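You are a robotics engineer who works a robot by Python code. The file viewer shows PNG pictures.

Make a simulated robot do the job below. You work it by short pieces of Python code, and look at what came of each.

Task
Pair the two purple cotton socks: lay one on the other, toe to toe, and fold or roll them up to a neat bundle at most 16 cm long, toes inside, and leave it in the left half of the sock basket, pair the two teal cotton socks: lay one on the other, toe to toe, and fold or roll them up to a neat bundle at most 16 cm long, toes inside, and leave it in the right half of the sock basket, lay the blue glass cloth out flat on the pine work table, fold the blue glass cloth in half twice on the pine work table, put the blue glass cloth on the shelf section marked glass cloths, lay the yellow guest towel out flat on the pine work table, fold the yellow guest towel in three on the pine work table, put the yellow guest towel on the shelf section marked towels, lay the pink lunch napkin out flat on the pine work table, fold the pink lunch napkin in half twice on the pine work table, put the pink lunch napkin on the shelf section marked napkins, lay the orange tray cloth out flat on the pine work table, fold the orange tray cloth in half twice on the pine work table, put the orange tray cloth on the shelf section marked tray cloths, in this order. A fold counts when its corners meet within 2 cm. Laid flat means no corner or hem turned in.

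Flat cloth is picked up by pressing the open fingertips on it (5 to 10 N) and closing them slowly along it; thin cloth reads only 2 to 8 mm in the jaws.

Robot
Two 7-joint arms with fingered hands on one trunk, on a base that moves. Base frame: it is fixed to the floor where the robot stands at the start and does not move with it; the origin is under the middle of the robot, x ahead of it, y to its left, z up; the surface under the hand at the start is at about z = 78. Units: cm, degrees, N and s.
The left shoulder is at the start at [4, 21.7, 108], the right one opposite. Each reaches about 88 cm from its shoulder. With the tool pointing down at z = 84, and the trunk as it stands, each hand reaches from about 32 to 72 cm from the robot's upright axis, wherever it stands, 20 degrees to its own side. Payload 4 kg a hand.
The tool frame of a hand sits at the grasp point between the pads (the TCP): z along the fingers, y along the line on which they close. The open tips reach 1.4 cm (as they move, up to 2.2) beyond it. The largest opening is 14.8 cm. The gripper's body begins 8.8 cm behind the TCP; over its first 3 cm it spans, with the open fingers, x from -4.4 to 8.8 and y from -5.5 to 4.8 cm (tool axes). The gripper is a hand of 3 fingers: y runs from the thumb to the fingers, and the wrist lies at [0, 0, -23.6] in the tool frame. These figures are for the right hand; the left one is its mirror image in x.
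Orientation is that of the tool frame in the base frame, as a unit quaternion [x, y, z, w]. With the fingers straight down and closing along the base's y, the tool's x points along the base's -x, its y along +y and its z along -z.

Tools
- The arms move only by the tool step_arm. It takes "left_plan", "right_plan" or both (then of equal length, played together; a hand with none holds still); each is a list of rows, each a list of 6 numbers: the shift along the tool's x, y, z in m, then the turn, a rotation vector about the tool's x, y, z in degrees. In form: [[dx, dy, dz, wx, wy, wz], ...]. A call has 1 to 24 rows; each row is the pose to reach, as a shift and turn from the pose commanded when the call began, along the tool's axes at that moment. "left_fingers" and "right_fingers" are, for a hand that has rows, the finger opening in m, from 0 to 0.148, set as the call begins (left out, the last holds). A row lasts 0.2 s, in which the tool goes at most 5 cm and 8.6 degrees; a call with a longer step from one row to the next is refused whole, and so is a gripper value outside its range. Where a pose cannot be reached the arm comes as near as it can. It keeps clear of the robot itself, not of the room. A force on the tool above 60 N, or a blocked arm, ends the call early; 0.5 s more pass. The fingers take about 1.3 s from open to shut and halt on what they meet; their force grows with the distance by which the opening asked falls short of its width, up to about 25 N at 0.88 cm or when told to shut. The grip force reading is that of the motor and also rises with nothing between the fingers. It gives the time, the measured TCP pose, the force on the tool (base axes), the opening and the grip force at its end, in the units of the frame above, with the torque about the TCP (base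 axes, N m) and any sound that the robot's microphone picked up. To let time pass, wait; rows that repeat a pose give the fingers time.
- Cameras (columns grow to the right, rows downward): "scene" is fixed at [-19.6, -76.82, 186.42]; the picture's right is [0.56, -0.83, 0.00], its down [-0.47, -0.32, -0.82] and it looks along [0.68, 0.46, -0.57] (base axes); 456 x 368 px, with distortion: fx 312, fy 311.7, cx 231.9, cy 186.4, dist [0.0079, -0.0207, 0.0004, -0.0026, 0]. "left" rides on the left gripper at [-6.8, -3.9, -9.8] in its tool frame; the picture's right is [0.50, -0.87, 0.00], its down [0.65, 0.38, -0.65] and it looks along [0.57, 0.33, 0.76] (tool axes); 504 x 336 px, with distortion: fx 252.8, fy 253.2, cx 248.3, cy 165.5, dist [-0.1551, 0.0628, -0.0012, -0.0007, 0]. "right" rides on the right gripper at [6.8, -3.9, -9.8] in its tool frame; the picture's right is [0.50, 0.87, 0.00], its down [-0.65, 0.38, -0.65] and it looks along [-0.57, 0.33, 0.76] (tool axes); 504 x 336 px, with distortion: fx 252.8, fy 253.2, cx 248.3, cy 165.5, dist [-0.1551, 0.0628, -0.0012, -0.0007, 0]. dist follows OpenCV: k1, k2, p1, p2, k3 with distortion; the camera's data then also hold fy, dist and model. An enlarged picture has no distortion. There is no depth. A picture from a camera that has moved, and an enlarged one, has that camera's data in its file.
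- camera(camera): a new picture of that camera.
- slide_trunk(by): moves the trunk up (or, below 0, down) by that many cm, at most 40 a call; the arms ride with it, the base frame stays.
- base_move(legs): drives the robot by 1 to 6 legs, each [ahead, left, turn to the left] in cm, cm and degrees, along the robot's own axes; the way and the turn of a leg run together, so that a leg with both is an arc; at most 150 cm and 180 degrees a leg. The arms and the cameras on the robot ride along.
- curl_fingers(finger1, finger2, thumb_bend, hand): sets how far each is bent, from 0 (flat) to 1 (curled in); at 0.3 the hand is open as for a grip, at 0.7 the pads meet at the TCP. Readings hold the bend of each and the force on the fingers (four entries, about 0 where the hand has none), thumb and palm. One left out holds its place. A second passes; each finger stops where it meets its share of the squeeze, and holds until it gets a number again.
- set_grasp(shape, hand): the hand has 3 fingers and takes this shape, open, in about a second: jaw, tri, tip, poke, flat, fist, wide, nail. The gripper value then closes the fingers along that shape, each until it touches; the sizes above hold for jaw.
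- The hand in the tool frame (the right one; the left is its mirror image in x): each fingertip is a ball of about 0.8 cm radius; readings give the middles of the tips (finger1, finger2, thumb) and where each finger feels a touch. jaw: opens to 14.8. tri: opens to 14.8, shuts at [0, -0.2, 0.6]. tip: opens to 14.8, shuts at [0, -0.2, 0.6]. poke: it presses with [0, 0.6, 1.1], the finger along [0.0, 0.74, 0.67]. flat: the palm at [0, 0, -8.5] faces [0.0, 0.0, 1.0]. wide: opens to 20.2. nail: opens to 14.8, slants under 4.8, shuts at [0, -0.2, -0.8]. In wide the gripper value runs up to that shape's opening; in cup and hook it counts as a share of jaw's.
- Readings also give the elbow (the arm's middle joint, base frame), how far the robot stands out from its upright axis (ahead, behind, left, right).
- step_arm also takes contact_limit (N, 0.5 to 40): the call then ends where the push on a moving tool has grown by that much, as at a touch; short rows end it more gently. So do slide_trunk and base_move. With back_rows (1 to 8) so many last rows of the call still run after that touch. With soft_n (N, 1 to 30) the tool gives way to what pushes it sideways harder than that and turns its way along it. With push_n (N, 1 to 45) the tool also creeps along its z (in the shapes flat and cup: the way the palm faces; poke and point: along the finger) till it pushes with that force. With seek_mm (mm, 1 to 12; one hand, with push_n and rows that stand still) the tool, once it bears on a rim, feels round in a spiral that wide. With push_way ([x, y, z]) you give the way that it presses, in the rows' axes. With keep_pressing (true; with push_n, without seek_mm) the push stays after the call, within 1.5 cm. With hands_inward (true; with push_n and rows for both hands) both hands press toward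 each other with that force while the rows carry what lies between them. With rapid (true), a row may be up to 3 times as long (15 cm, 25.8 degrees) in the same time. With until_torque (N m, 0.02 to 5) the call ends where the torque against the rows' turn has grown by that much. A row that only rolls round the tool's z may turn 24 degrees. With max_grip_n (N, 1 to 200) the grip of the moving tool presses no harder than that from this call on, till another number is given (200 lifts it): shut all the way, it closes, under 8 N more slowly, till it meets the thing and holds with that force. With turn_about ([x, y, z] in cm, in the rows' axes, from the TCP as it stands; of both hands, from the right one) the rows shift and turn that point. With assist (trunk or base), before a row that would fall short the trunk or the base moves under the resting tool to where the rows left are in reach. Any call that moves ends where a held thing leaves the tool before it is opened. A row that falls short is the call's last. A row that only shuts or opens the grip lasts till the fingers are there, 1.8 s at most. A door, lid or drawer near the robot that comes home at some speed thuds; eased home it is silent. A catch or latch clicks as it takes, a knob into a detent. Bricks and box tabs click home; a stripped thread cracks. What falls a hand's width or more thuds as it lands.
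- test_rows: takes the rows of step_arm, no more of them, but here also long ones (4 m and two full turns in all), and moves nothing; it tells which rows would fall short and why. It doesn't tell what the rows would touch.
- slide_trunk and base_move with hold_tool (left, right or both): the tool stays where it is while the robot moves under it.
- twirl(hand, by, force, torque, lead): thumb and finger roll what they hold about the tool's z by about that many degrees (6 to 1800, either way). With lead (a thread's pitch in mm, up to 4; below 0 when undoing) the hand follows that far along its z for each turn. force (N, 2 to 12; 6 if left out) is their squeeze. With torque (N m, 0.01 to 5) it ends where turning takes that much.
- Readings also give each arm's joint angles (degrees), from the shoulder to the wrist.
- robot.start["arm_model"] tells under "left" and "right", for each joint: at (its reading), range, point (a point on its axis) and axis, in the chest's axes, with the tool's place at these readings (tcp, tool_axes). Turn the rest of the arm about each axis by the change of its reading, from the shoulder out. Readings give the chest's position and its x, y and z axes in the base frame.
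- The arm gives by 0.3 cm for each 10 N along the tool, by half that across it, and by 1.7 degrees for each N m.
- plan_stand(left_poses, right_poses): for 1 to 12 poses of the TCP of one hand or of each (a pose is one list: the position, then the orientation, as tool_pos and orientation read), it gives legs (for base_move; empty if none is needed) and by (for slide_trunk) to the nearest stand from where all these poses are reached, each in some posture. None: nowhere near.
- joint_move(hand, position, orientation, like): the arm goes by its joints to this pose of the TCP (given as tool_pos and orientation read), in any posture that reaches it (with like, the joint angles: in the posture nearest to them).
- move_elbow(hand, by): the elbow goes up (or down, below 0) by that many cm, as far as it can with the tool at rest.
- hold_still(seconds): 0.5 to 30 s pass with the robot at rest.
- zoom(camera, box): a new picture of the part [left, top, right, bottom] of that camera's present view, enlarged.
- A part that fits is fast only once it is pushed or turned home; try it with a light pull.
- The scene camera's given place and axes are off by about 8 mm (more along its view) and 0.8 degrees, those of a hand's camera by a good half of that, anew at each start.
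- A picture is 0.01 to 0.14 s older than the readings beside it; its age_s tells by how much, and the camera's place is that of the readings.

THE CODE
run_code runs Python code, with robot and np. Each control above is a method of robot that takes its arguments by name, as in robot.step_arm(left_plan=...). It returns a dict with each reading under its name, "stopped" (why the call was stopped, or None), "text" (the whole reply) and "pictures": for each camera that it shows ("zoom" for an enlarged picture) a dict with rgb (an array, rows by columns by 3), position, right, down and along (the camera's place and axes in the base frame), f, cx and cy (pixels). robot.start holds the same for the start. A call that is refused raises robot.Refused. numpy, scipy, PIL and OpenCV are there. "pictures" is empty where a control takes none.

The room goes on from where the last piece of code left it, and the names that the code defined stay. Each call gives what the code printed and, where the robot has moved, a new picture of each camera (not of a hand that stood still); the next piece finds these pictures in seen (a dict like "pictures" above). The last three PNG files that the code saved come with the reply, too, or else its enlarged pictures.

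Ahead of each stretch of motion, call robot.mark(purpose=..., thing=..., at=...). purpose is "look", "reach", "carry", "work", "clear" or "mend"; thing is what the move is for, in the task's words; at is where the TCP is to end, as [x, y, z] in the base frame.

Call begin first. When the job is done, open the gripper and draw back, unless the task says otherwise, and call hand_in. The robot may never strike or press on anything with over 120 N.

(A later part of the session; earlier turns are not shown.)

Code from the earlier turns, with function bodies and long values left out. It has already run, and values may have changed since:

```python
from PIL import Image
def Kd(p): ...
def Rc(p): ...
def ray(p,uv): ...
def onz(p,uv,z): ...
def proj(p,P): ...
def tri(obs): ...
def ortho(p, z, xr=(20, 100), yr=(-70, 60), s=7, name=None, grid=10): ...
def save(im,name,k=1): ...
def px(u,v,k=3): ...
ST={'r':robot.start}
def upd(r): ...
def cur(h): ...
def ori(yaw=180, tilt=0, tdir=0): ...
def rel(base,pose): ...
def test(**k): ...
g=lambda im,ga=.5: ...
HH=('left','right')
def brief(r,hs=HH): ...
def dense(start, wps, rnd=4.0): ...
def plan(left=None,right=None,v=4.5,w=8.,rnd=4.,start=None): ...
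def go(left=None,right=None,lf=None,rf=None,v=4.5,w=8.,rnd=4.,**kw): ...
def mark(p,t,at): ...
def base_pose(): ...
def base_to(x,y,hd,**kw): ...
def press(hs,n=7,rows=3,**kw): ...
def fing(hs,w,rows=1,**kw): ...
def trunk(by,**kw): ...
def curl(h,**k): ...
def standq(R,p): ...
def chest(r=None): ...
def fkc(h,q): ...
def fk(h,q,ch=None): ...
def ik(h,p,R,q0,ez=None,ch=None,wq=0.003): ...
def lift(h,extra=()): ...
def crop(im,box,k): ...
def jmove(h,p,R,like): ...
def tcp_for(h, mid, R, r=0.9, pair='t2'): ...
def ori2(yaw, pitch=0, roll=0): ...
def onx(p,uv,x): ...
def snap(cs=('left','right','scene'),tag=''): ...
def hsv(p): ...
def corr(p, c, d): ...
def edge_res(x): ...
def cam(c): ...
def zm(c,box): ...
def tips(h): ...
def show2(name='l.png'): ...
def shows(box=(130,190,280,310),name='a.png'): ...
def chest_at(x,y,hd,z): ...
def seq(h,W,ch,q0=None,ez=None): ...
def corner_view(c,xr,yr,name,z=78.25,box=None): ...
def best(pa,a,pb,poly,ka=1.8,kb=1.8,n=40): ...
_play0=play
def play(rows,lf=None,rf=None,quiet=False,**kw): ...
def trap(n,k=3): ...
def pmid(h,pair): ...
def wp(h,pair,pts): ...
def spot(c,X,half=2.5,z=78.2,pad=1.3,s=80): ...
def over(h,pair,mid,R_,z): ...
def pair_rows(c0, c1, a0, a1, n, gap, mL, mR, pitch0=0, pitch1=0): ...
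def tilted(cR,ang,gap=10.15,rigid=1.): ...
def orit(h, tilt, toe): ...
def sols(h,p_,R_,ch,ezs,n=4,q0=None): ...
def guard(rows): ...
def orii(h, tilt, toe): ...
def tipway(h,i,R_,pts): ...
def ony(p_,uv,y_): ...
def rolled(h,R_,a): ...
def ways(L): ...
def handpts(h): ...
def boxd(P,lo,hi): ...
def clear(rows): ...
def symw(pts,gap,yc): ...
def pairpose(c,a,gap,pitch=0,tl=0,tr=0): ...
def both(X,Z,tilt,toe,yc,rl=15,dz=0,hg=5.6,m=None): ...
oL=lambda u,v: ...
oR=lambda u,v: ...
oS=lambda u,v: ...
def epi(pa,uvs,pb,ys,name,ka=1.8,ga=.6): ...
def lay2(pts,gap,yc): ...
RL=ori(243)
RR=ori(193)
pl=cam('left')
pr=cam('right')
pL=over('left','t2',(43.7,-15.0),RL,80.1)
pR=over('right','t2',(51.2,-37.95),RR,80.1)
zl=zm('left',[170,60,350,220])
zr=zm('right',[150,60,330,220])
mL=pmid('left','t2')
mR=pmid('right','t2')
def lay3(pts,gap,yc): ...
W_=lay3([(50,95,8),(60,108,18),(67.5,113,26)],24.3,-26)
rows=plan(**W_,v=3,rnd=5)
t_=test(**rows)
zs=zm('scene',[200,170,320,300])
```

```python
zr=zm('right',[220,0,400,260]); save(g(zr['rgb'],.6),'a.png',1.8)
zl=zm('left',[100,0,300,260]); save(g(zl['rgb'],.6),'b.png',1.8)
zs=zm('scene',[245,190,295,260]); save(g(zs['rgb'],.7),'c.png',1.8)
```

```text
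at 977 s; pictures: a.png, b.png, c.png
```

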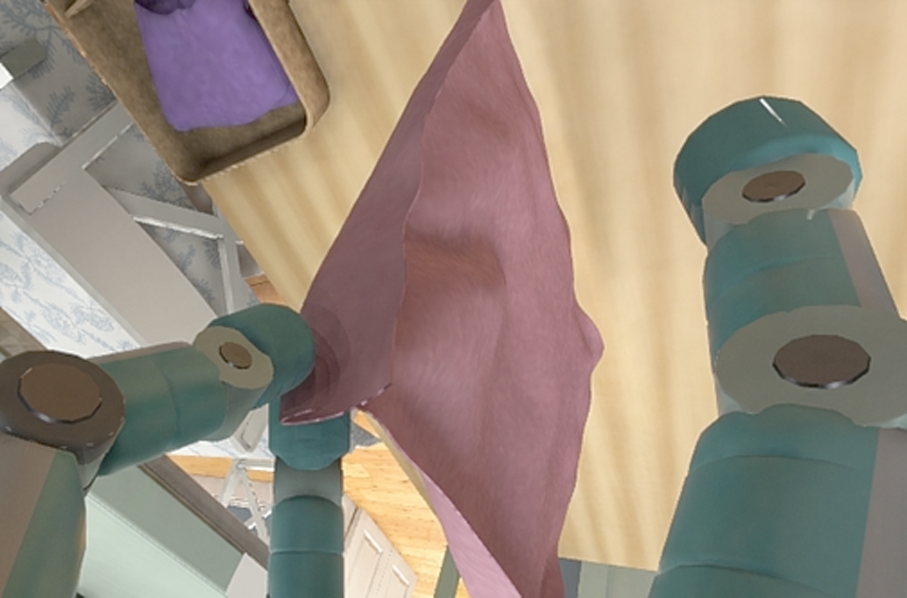

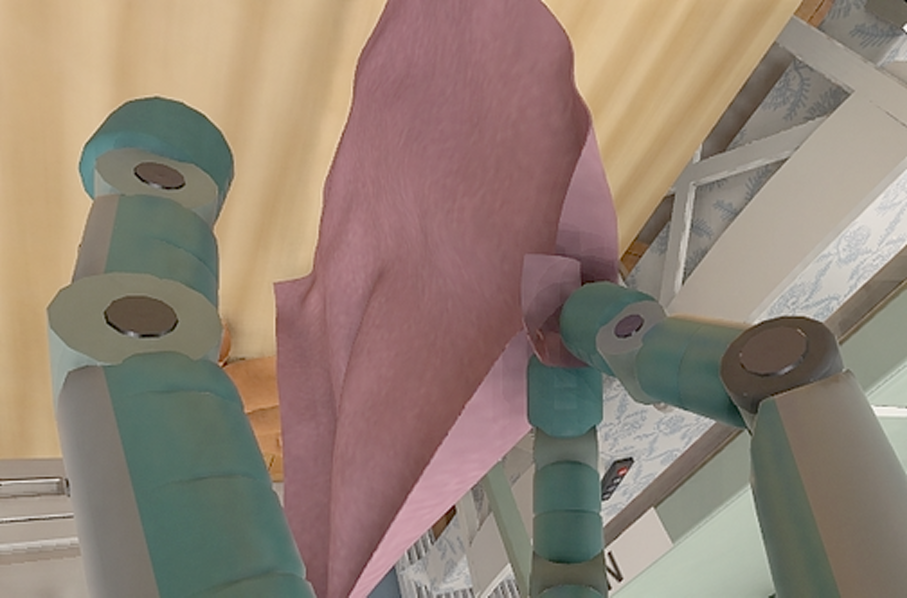

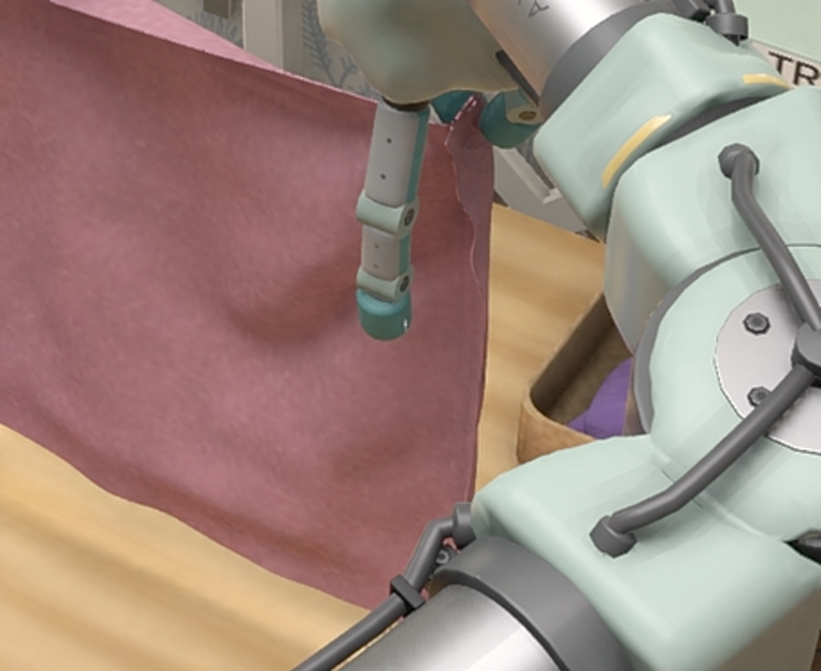

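```python
import inspect
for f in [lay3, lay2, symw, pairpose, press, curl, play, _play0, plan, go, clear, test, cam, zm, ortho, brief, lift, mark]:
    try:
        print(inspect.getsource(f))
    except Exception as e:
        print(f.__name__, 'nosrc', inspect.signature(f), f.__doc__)
brief()
```

```text
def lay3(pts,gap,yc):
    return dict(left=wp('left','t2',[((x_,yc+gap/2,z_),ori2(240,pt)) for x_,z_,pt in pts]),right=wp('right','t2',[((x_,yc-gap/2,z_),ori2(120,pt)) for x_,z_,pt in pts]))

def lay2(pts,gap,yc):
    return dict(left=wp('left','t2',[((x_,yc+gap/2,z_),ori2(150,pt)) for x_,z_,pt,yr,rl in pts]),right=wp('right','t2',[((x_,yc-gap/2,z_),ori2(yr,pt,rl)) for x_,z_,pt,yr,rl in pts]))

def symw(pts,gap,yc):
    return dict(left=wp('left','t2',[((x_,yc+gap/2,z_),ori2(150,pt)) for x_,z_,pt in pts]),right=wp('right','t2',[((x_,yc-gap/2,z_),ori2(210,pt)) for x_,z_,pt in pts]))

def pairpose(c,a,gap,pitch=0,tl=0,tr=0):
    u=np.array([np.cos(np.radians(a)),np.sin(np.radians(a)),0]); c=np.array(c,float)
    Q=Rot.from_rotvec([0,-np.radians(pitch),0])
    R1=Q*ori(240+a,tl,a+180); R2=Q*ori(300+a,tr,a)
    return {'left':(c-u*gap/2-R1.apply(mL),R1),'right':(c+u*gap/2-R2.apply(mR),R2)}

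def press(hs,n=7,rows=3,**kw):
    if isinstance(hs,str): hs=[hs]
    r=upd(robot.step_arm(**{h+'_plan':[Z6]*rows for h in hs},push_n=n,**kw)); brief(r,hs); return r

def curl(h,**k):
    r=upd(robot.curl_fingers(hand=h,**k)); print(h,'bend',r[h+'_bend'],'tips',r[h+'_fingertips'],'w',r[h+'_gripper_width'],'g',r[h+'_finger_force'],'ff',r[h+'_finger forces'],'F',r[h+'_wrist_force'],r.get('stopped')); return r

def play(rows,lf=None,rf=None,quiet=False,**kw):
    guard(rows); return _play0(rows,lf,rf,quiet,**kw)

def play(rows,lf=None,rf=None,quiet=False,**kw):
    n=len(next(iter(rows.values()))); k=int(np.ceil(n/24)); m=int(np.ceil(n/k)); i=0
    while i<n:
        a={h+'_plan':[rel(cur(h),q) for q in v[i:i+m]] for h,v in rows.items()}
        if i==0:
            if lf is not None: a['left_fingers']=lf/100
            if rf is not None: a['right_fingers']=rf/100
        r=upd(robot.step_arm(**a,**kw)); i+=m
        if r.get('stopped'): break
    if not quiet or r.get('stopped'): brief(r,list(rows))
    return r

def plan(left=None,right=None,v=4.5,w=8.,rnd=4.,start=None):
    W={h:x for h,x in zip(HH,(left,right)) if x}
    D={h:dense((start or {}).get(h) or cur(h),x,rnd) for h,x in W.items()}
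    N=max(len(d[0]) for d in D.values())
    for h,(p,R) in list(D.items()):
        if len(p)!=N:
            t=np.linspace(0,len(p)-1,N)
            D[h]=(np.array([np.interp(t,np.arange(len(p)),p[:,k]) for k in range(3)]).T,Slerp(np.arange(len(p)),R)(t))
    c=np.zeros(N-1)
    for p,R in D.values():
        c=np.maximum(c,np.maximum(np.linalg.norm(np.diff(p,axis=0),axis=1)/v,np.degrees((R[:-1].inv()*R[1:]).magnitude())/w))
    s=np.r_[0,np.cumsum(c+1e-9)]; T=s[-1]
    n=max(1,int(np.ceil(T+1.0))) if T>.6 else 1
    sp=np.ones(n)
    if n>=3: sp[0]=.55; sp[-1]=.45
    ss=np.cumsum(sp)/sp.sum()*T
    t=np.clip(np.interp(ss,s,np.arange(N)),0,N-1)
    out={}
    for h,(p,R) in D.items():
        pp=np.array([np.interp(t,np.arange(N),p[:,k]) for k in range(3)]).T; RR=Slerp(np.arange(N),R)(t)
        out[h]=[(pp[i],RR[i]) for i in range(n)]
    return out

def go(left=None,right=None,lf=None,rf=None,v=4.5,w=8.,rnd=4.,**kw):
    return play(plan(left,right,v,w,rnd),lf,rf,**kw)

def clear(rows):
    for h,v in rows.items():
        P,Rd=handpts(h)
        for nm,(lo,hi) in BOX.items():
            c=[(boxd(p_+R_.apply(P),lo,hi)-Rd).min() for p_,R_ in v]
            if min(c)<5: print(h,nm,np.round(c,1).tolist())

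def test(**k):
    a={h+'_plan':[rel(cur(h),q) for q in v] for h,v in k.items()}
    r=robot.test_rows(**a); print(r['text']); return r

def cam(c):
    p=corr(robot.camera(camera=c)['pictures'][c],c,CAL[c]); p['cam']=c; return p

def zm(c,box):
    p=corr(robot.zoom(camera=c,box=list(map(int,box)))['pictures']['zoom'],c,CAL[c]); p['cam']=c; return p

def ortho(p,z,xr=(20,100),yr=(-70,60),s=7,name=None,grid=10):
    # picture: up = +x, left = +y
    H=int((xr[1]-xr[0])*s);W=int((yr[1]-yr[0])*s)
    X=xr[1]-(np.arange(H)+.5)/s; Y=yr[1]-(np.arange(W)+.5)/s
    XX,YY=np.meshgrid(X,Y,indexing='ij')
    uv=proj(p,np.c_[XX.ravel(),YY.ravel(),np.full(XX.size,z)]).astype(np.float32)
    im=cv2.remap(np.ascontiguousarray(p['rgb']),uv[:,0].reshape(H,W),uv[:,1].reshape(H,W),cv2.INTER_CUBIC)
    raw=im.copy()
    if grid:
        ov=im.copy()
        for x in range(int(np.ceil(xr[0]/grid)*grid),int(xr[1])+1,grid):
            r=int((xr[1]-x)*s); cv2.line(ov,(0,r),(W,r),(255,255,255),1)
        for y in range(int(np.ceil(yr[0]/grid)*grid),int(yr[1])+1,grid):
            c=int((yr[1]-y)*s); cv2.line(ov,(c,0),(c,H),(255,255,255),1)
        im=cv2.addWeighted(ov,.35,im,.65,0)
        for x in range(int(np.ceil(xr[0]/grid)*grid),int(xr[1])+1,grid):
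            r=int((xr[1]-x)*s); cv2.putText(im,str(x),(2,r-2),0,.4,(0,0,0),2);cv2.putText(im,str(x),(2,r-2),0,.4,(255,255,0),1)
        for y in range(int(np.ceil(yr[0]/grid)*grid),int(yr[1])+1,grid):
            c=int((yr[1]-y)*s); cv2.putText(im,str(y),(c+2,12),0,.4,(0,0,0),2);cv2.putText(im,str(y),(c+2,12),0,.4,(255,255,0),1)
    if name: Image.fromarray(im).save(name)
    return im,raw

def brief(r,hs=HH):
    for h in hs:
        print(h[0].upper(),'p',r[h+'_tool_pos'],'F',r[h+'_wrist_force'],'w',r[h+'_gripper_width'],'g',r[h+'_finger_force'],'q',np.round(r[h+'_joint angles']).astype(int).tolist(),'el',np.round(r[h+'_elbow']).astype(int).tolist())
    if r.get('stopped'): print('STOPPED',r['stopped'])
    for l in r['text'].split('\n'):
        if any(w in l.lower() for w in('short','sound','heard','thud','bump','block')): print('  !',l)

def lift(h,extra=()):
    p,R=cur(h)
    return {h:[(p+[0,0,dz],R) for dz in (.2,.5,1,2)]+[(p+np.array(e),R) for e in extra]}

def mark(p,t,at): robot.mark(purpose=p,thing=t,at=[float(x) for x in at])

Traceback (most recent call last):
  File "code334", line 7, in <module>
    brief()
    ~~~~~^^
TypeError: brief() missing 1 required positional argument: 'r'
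at 977 s; pictures: none, as the robot has not moved
```

```python
brief(ST['r'])
S=cam('scene'); L=cam('left'); R_=cam('right')
Image.fromarray(S['rgb']).resize((1368,1104),Image.BICUBIC).save('s.png')
Image.fromarray(np.hstack([L['rgb'],R_['rgb']])).resize((2016,672),Image.BICUBIC).save('h.png')
```

```text
L p [66.87, -13.4, 113.27] F [-0.3, -0.9, 0.1] w 7.59 g 0.0 q [99, 23, -82, 83, -140, 109, 84] el [40, 9, 128]
R p [66.85, -38.4, 113.38] F [-0.1, 0.7, -0.5] w 7.52 g 0.1 q [101, 27, -85, 84, -136, 105, 84] el [39, -60, 129]
at 980 s; pictures: s.png
```

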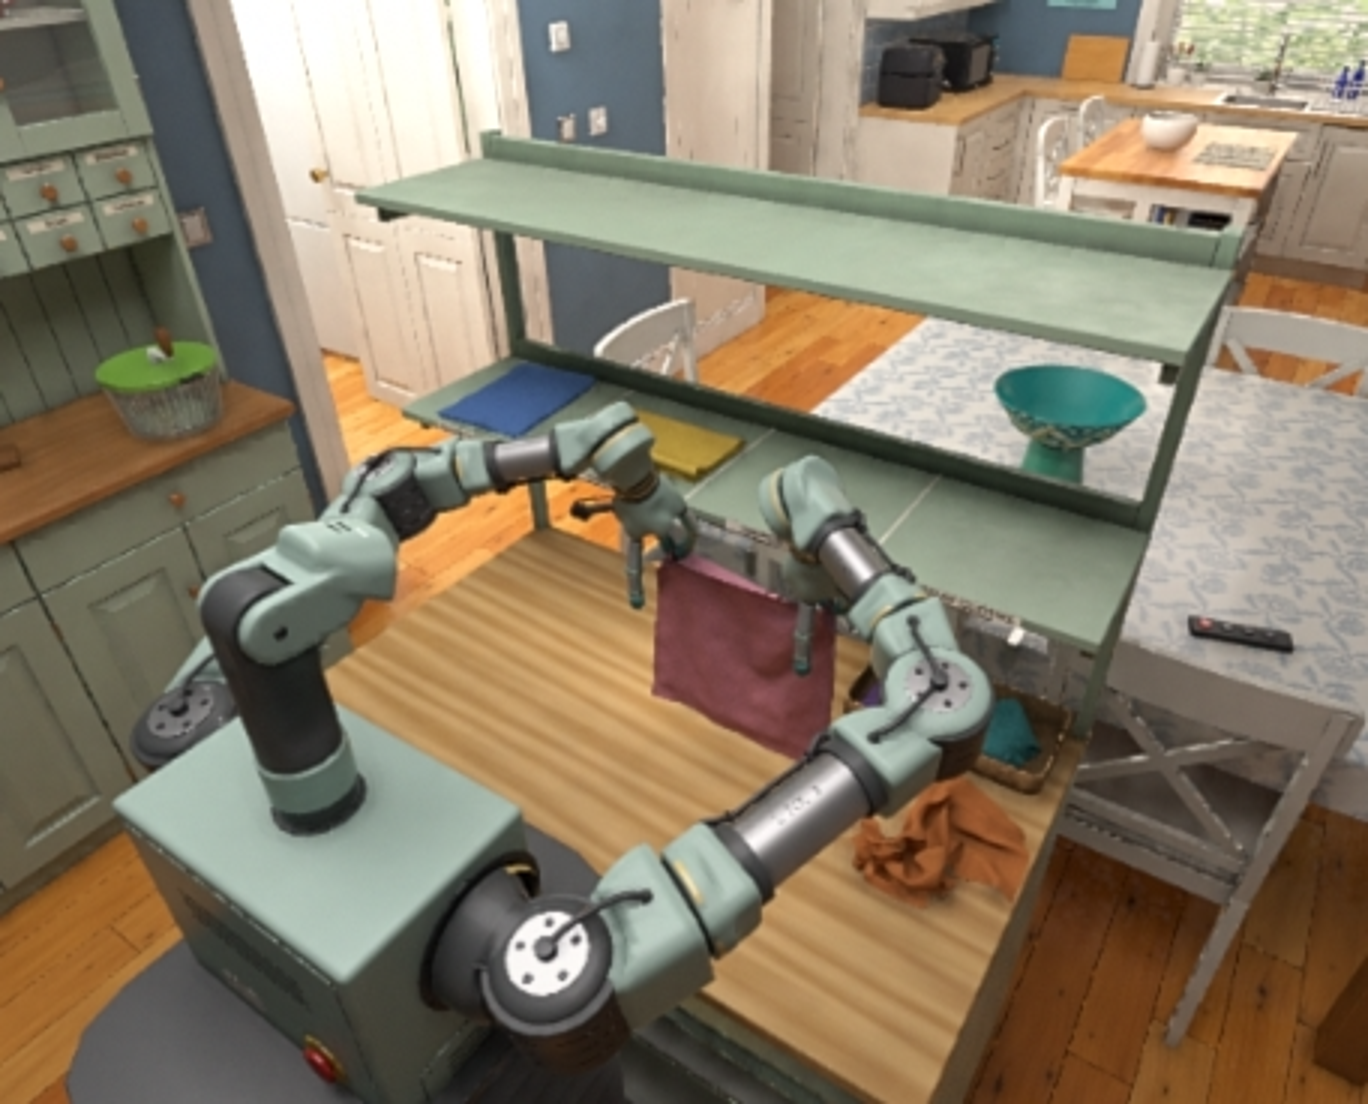

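View h.png

```text
The path h.png is not an absolute path, it should start with `/`. Maybe you meant /h.png?
```

```python
Z=zm('scene',[205,170,295,260]); save(Z['rgb'],'z.png',2)
save(L['rgb'],'l.png',2.4); save(R_['rgb'],'r.png',2.4)
```

```text
at 980 s; pictures: z.png, l.png, r.png
```

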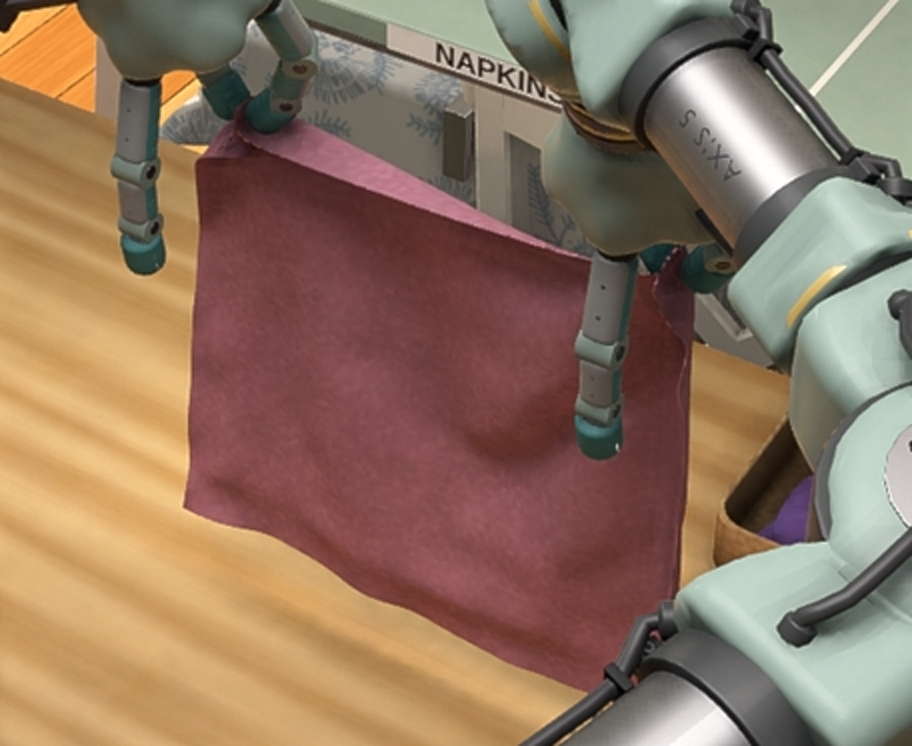

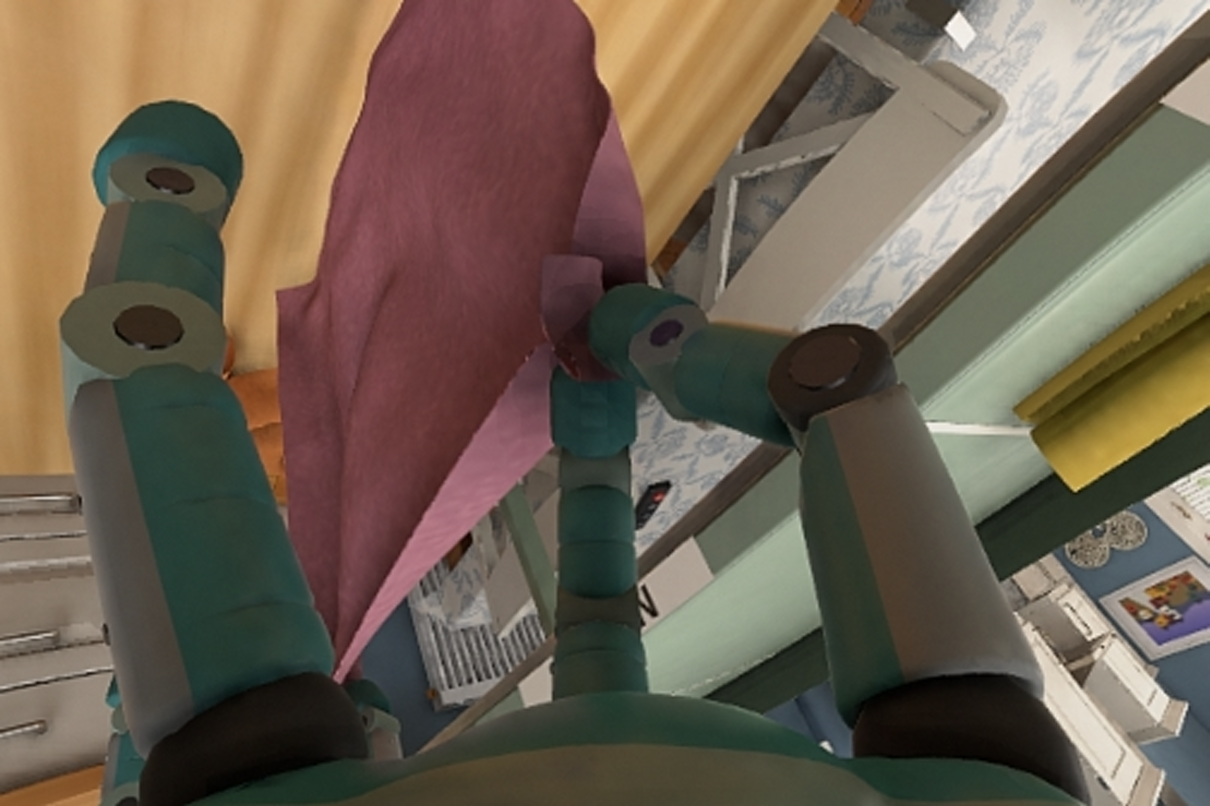

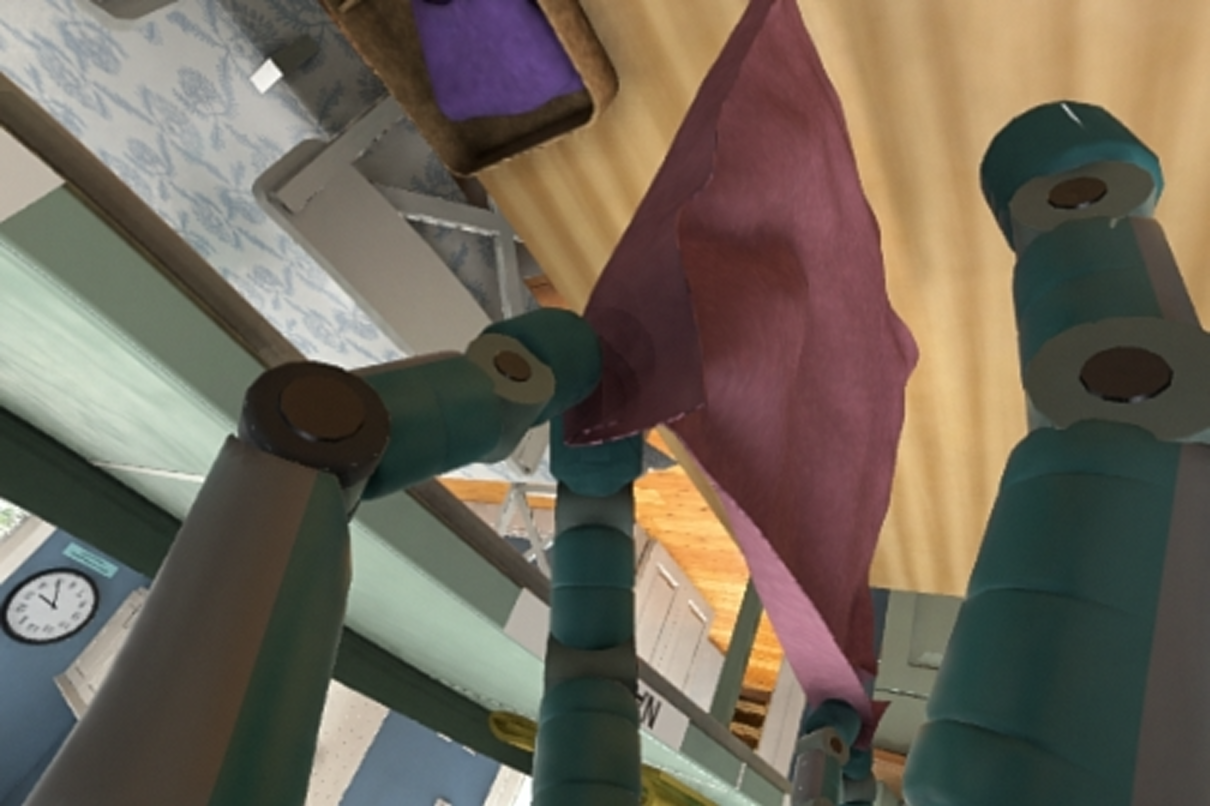

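```python
def lay4(pts):
    # (x,z,pitch,gap,yc,yawL,yawR)
    return dict(left=wp('left','t2',[((x_,yc+gp/2,z_),ori2(yl,pt)) for x_,z_,pt,gp,yc,yl,yr in pts]),right=wp('right','t2',[((x_,yc-gp/2,z_),ori2(yr,pt)) for x_,z_,pt,gp,yc,yl,yr in pts]))
for h in HH: print(h,tips(h).round(1).tolist(), (cur(h)[0]+cur(h)[1].apply(pmid(h,'t2'))).round(2))
rows=plan(**lay4([(66.5,111,24,23.9,-26,222,160)]),v=2,w=6)
clear(rows); test(**rows)
```

```text
left [[59.1, -13.5, 109.2], [67.4, -14.5, 113.0], [67.3, -13.0, 113.0]] [ 67.31 -13.73 113.01]
right [[59.1, -38.5, 109.2], [67.3, -37.4, 113.1], [67.3, -38.9, 113.1]] [ 67.32 -38.14 113.09]
right shelf [5.0, 5.0, 4.8, 4.7, 4.6, 4.5, 4.4, 4.4]
every row is in reach
left fingertips at the last pose, as now bent (base frame): [[58.7, -10.9, 107.7], [66.4, -14.8, 110.9], [66.8, -13.3, 111.2]]
right fingertips at the last pose, as now bent (base frame): [[60.1, -43.9, 108.5], [65.9, -37.2, 110.8], [66.7, -38.4, 111.4]]
at 980 s; pictures: scene
```

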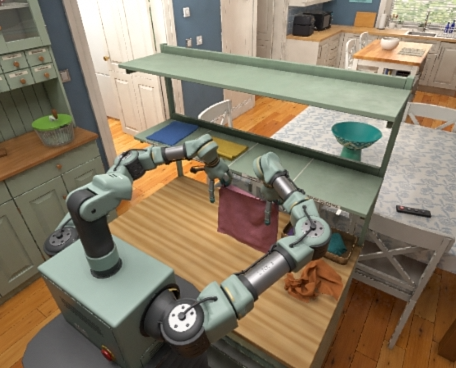

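```python
mark('work','pink lunch napkin',(66.5,-26,111))
_play0(rows)
def look3(box=(205,170,295,260),k=2.4):
    global S,L,R_,Z
    Z=zm('scene',box); L=cam('left'); R_=cam('right')
    save(Z['rgb'],'z.png',2); save(L['rgb'],'l.png',k); save(R_['rgb'],'r.png',k)
look3()
```

```text
L p [66.22, -13.54, 111.36] F [-0.2, -2.2, 0.8] w 7.59 g 0.1 q [100, 23, -85, 83, -137, 106, 68] el [40, 9, 128]
R p [66.3, -38.27, 111.47] F [0.8, 1.8, 0.4] w 7.51 g 0.1 q [104, 27, -91, 85, -130, 100, 48] el [39, -60, 130]
at 982 s; pictures: scene, right, left, z.png, l.png, r.png
```

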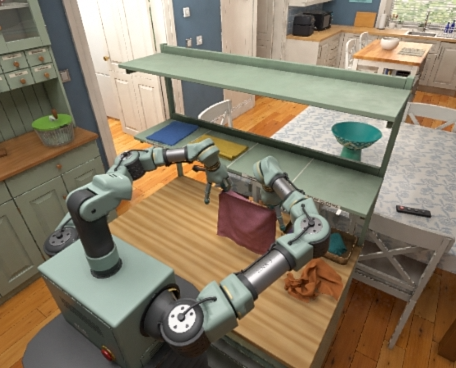

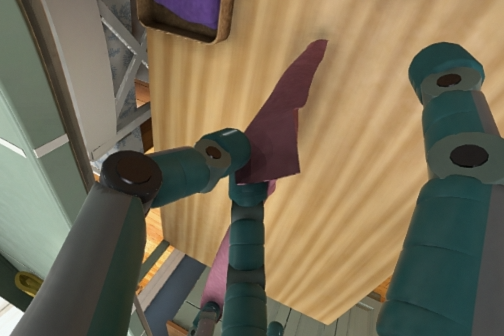

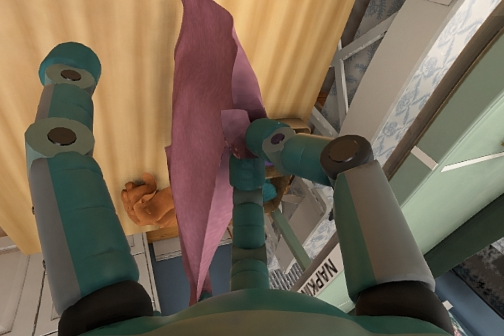

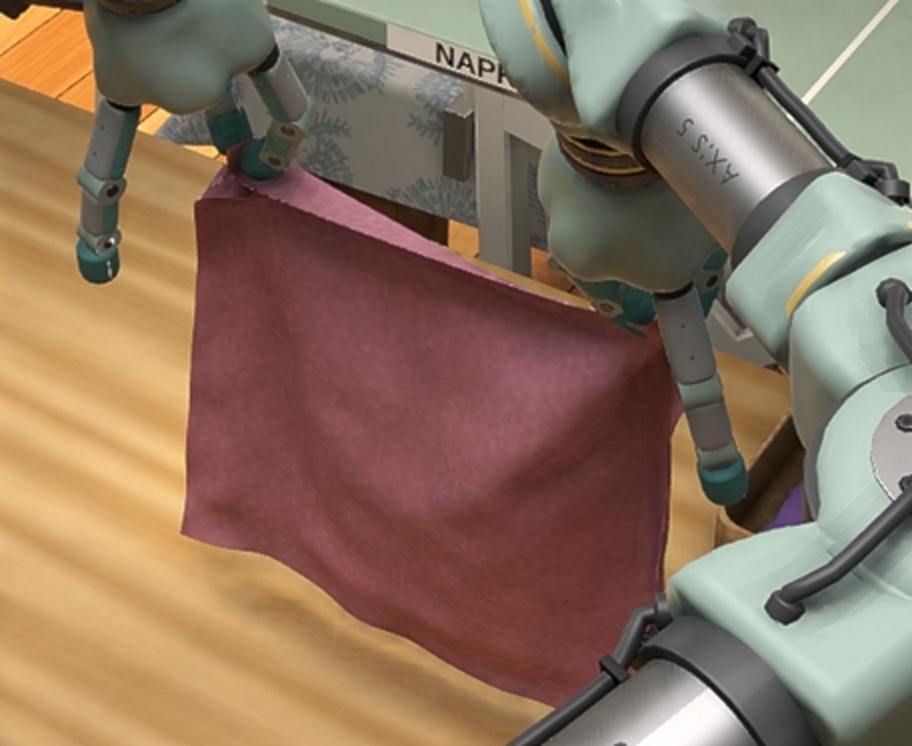

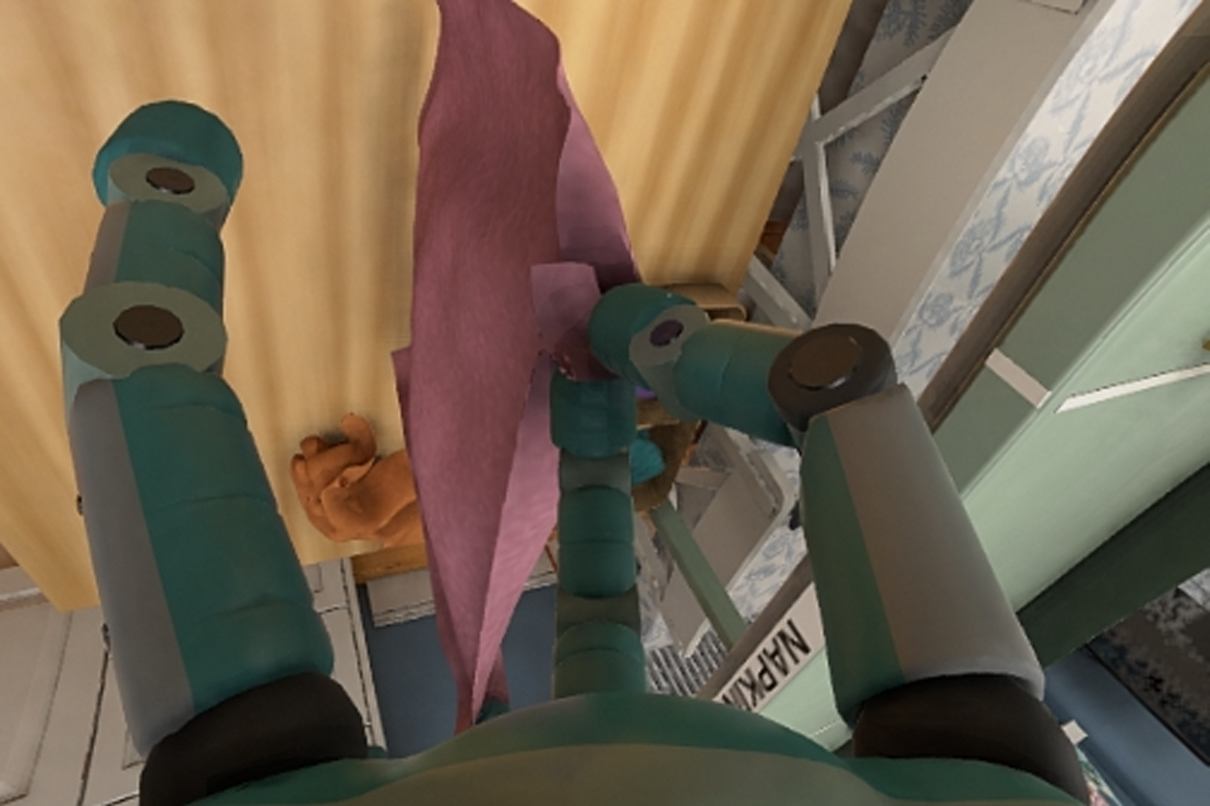

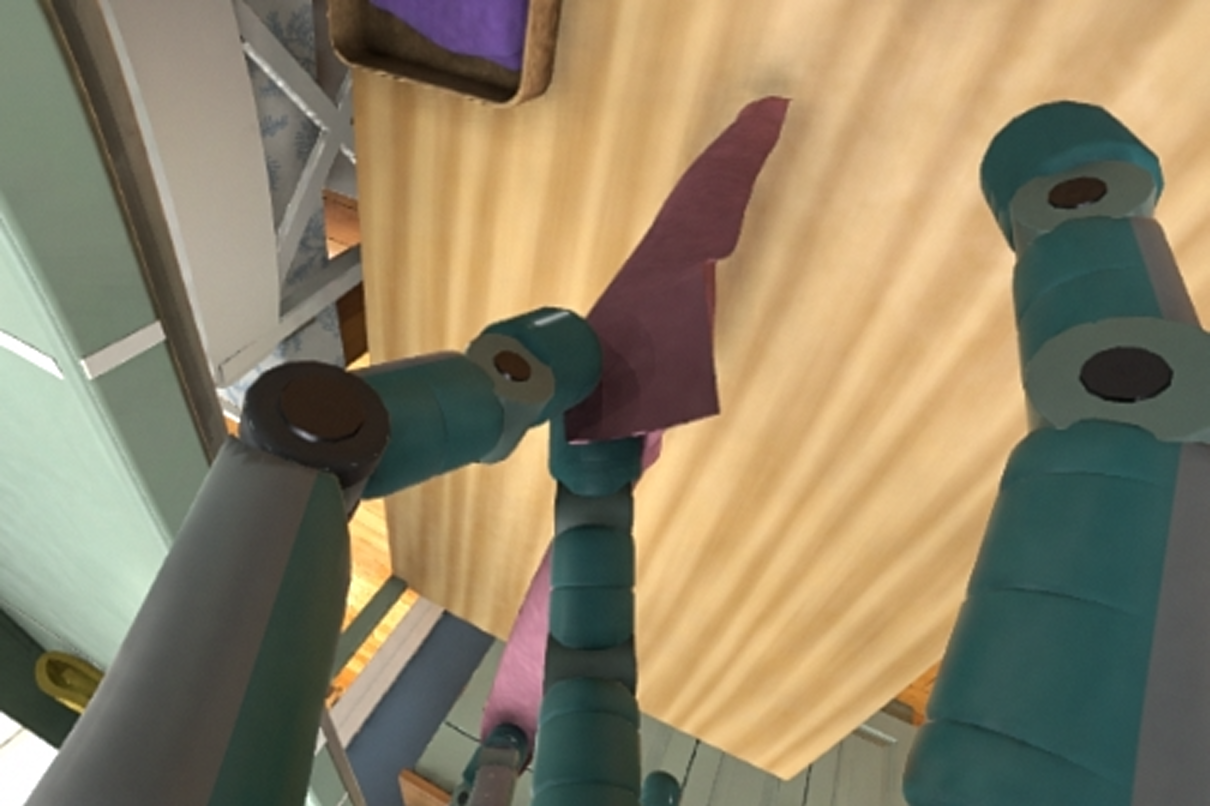

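```python
print(tri([(L,px(392,352,2.4)),(R_,px(790,100,2.4))]))
for uv in [(790,100),(765,98),(748,103),(735,122)]: print(uv,onz(R_,[px(*uv,2.4)],79.8).round(1))
print(onz(Z,[px(183,533,2),px(260,553,2),px(350,613,2),px(450,660,2),px(555,706,2)],79.8).round(1))
Zl=zm('left',[130,110,230,190]); Zr=zm('right',[260,10,360,110]); save(Zl['rgb'],'a.png',1.6); save(Zr['rgb'],'b.png',1.6)
```

```text
(array([ 66.99, -38.56,  79.1 ]), [0.07447938379834299, 0.07447938379834947])
(790, 100) [[ 66.9 -38.7  79.8]]
(765, 98) [[ 68.4 -38.4  79.8]]
(748, 103) [[ 69.3 -37.8  79.8]]
(735, 122) [[ 69.7 -36.4  79.8]]
[[ 68.3  -7.4  79.8]
 [ 69.4 -12.2  79.8]
 [ 68.1 -19.2  79.8]
 [ 68.1 -25.9  79.8]
 [ 68.2 -32.4  79.8]]
at 985 s; pictures: a.png, b.png
```

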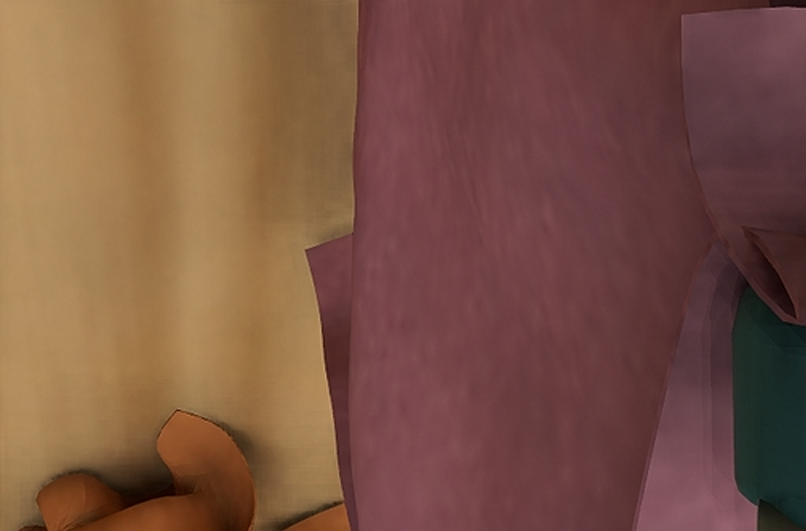

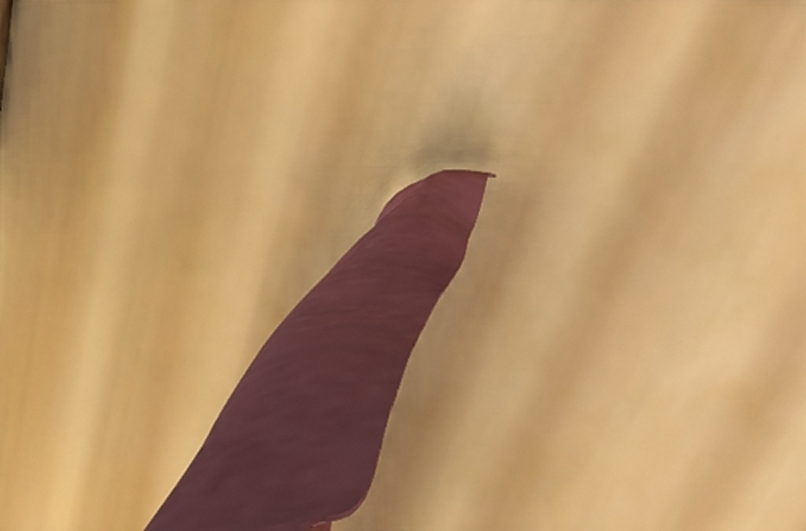

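```python
rows=plan(**lay4([(64.5,109,23,23.8,-24.6,222,160),(60.5,106,20,23.8,-22.4,222,160),(55,100,15,23.8,-21.5,222,160)]),v=1.6,w=6,rnd=3)
clear(rows); print(len(rows['left'])); t=test(**rows)
mark('work','pink lunch napkin',(55,-21.5,100))
_play0(rows); look3((185,180,295,270))
```

```text
right shelf [4.8, 5.8, 6.8, 7.9, 9.1, 10.4, 11.6, 12.7, 13.8, 14.9, 16.0, 16.5]
12
every row is in reach
left fingertips at the last pose, as now bent (base frame): [[46.7, -6.6, 97.9], [54.9, -10.5, 99.9], [55.2, -9.0, 100.1]]
right fingertips at the last pose, as now bent (base frame): [[48.3, -39.5, 98.5], [54.4, -32.8, 99.8], [55.2, -34.1, 100.2]]
L p [54.75, -9.15, 100.24] F [-0.4, -1.2, -0.2] w 7.59 g 0.0 q [89, 37, -86, 110, -138, 108, 81] el [37, 16, 122]
R p [54.7, -33.74, 100.5] F [0.1, 1.3, -0.4] w 7.51 g 0.1 q [94, 27, -93, 107, -134, 103, 68] el [40, -60, 125]
at 990 s; pictures: scene, right, left, z.png, l.png, r.png
```

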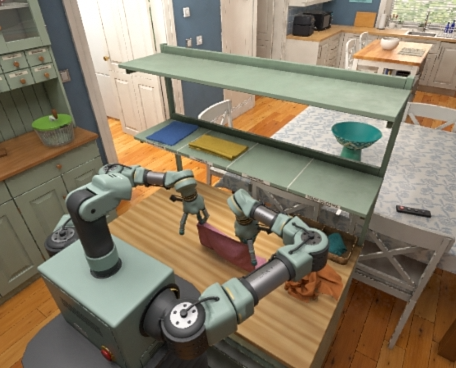

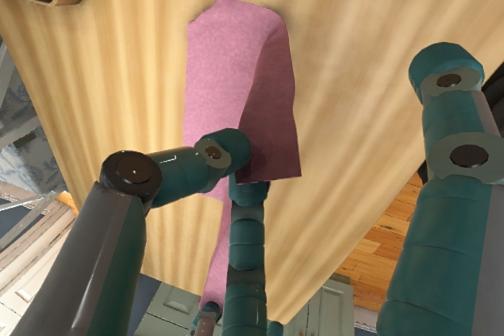

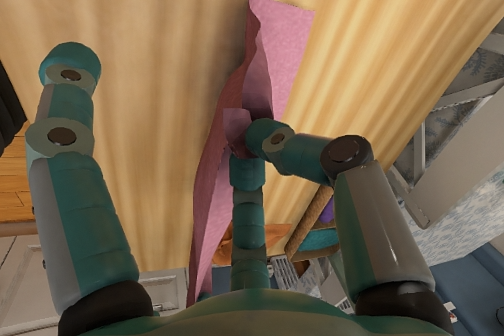

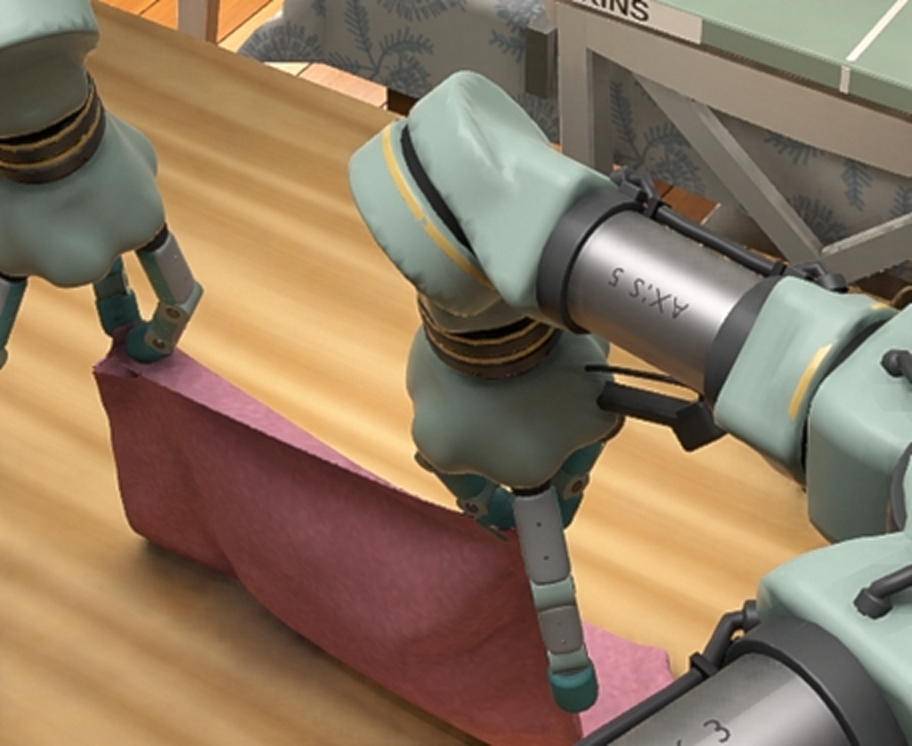

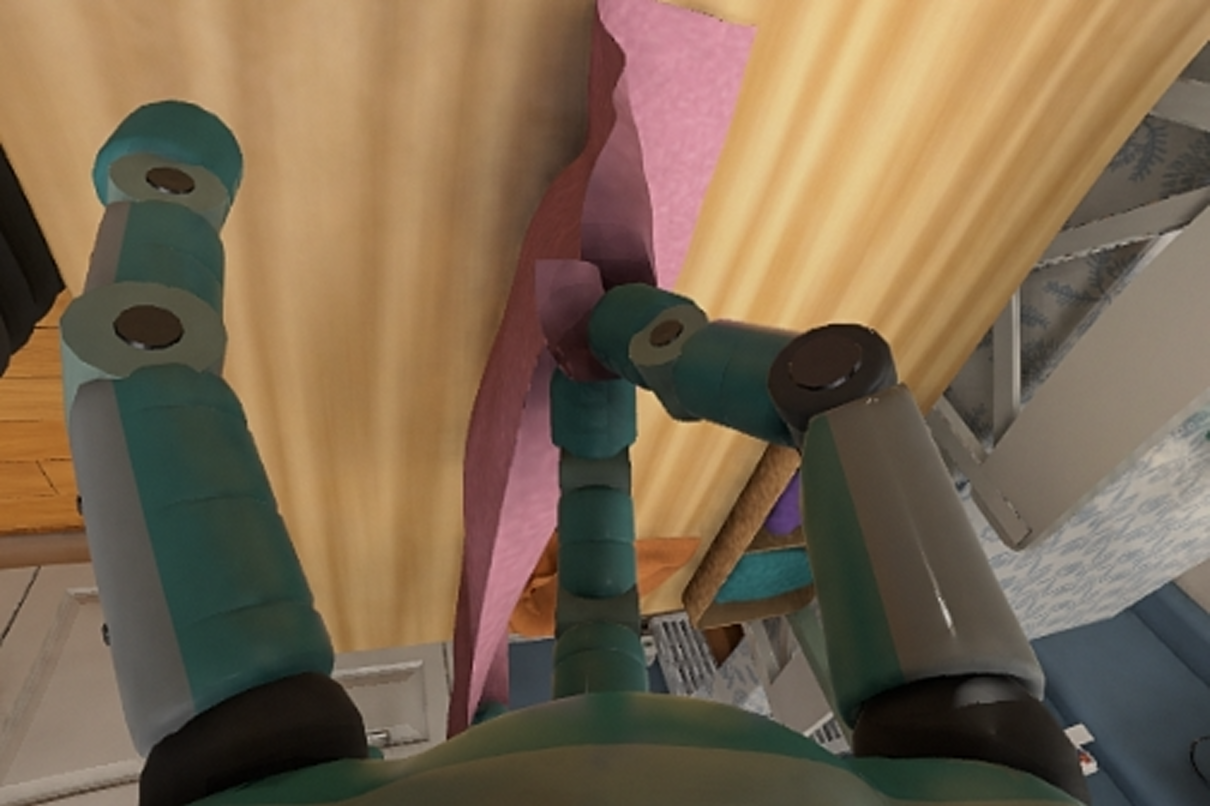

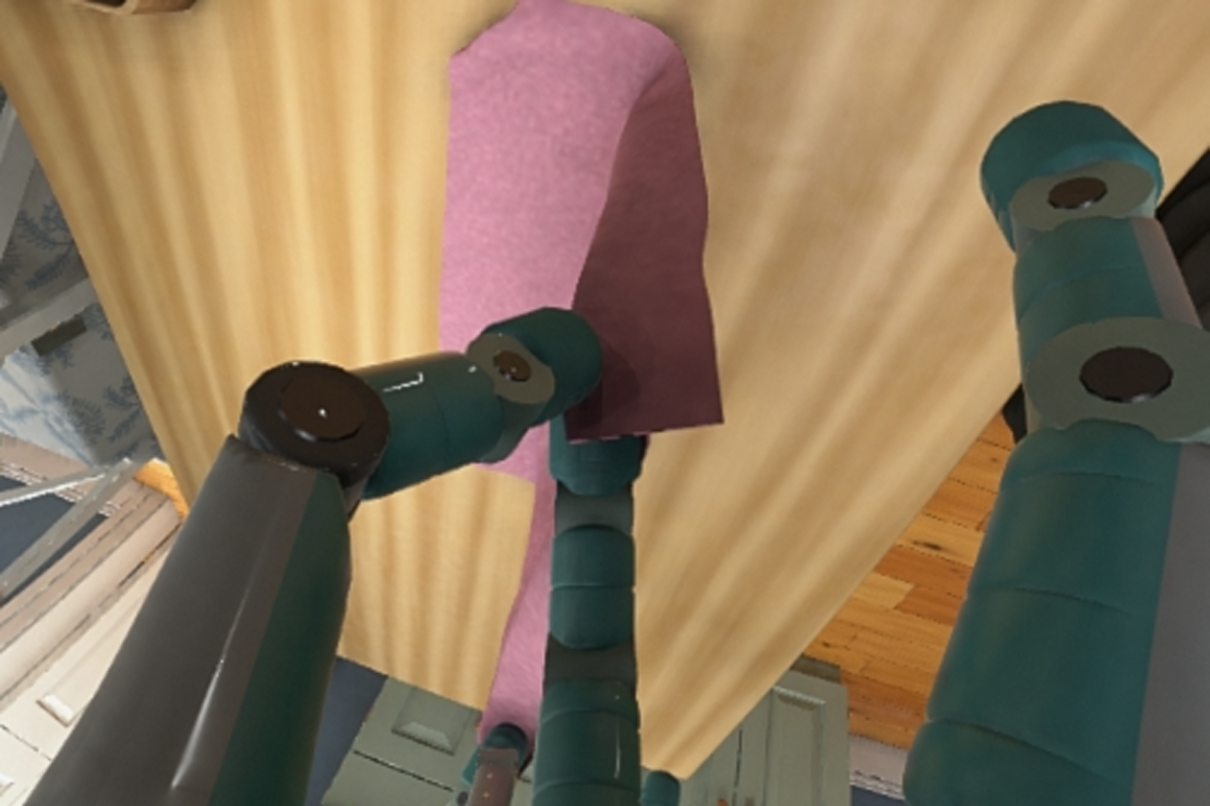

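```python
a,_=ortho(R_,78.3,(48,74),(-46,0),16,grid=5); b,_=ortho(L,78.3,(48,74),(-46,0),16,grid=5); c,_=ortho(Z,78.3,(48,74),(-46,0),16,grid=5)
save(np.vstack([a,b,c]),'o.png')
Zr=zm('right',[160,0,310,100]); save(Zr['rgb'],'b.png',2)
```

```text
at 990 s; pictures: o.png, b.png
```

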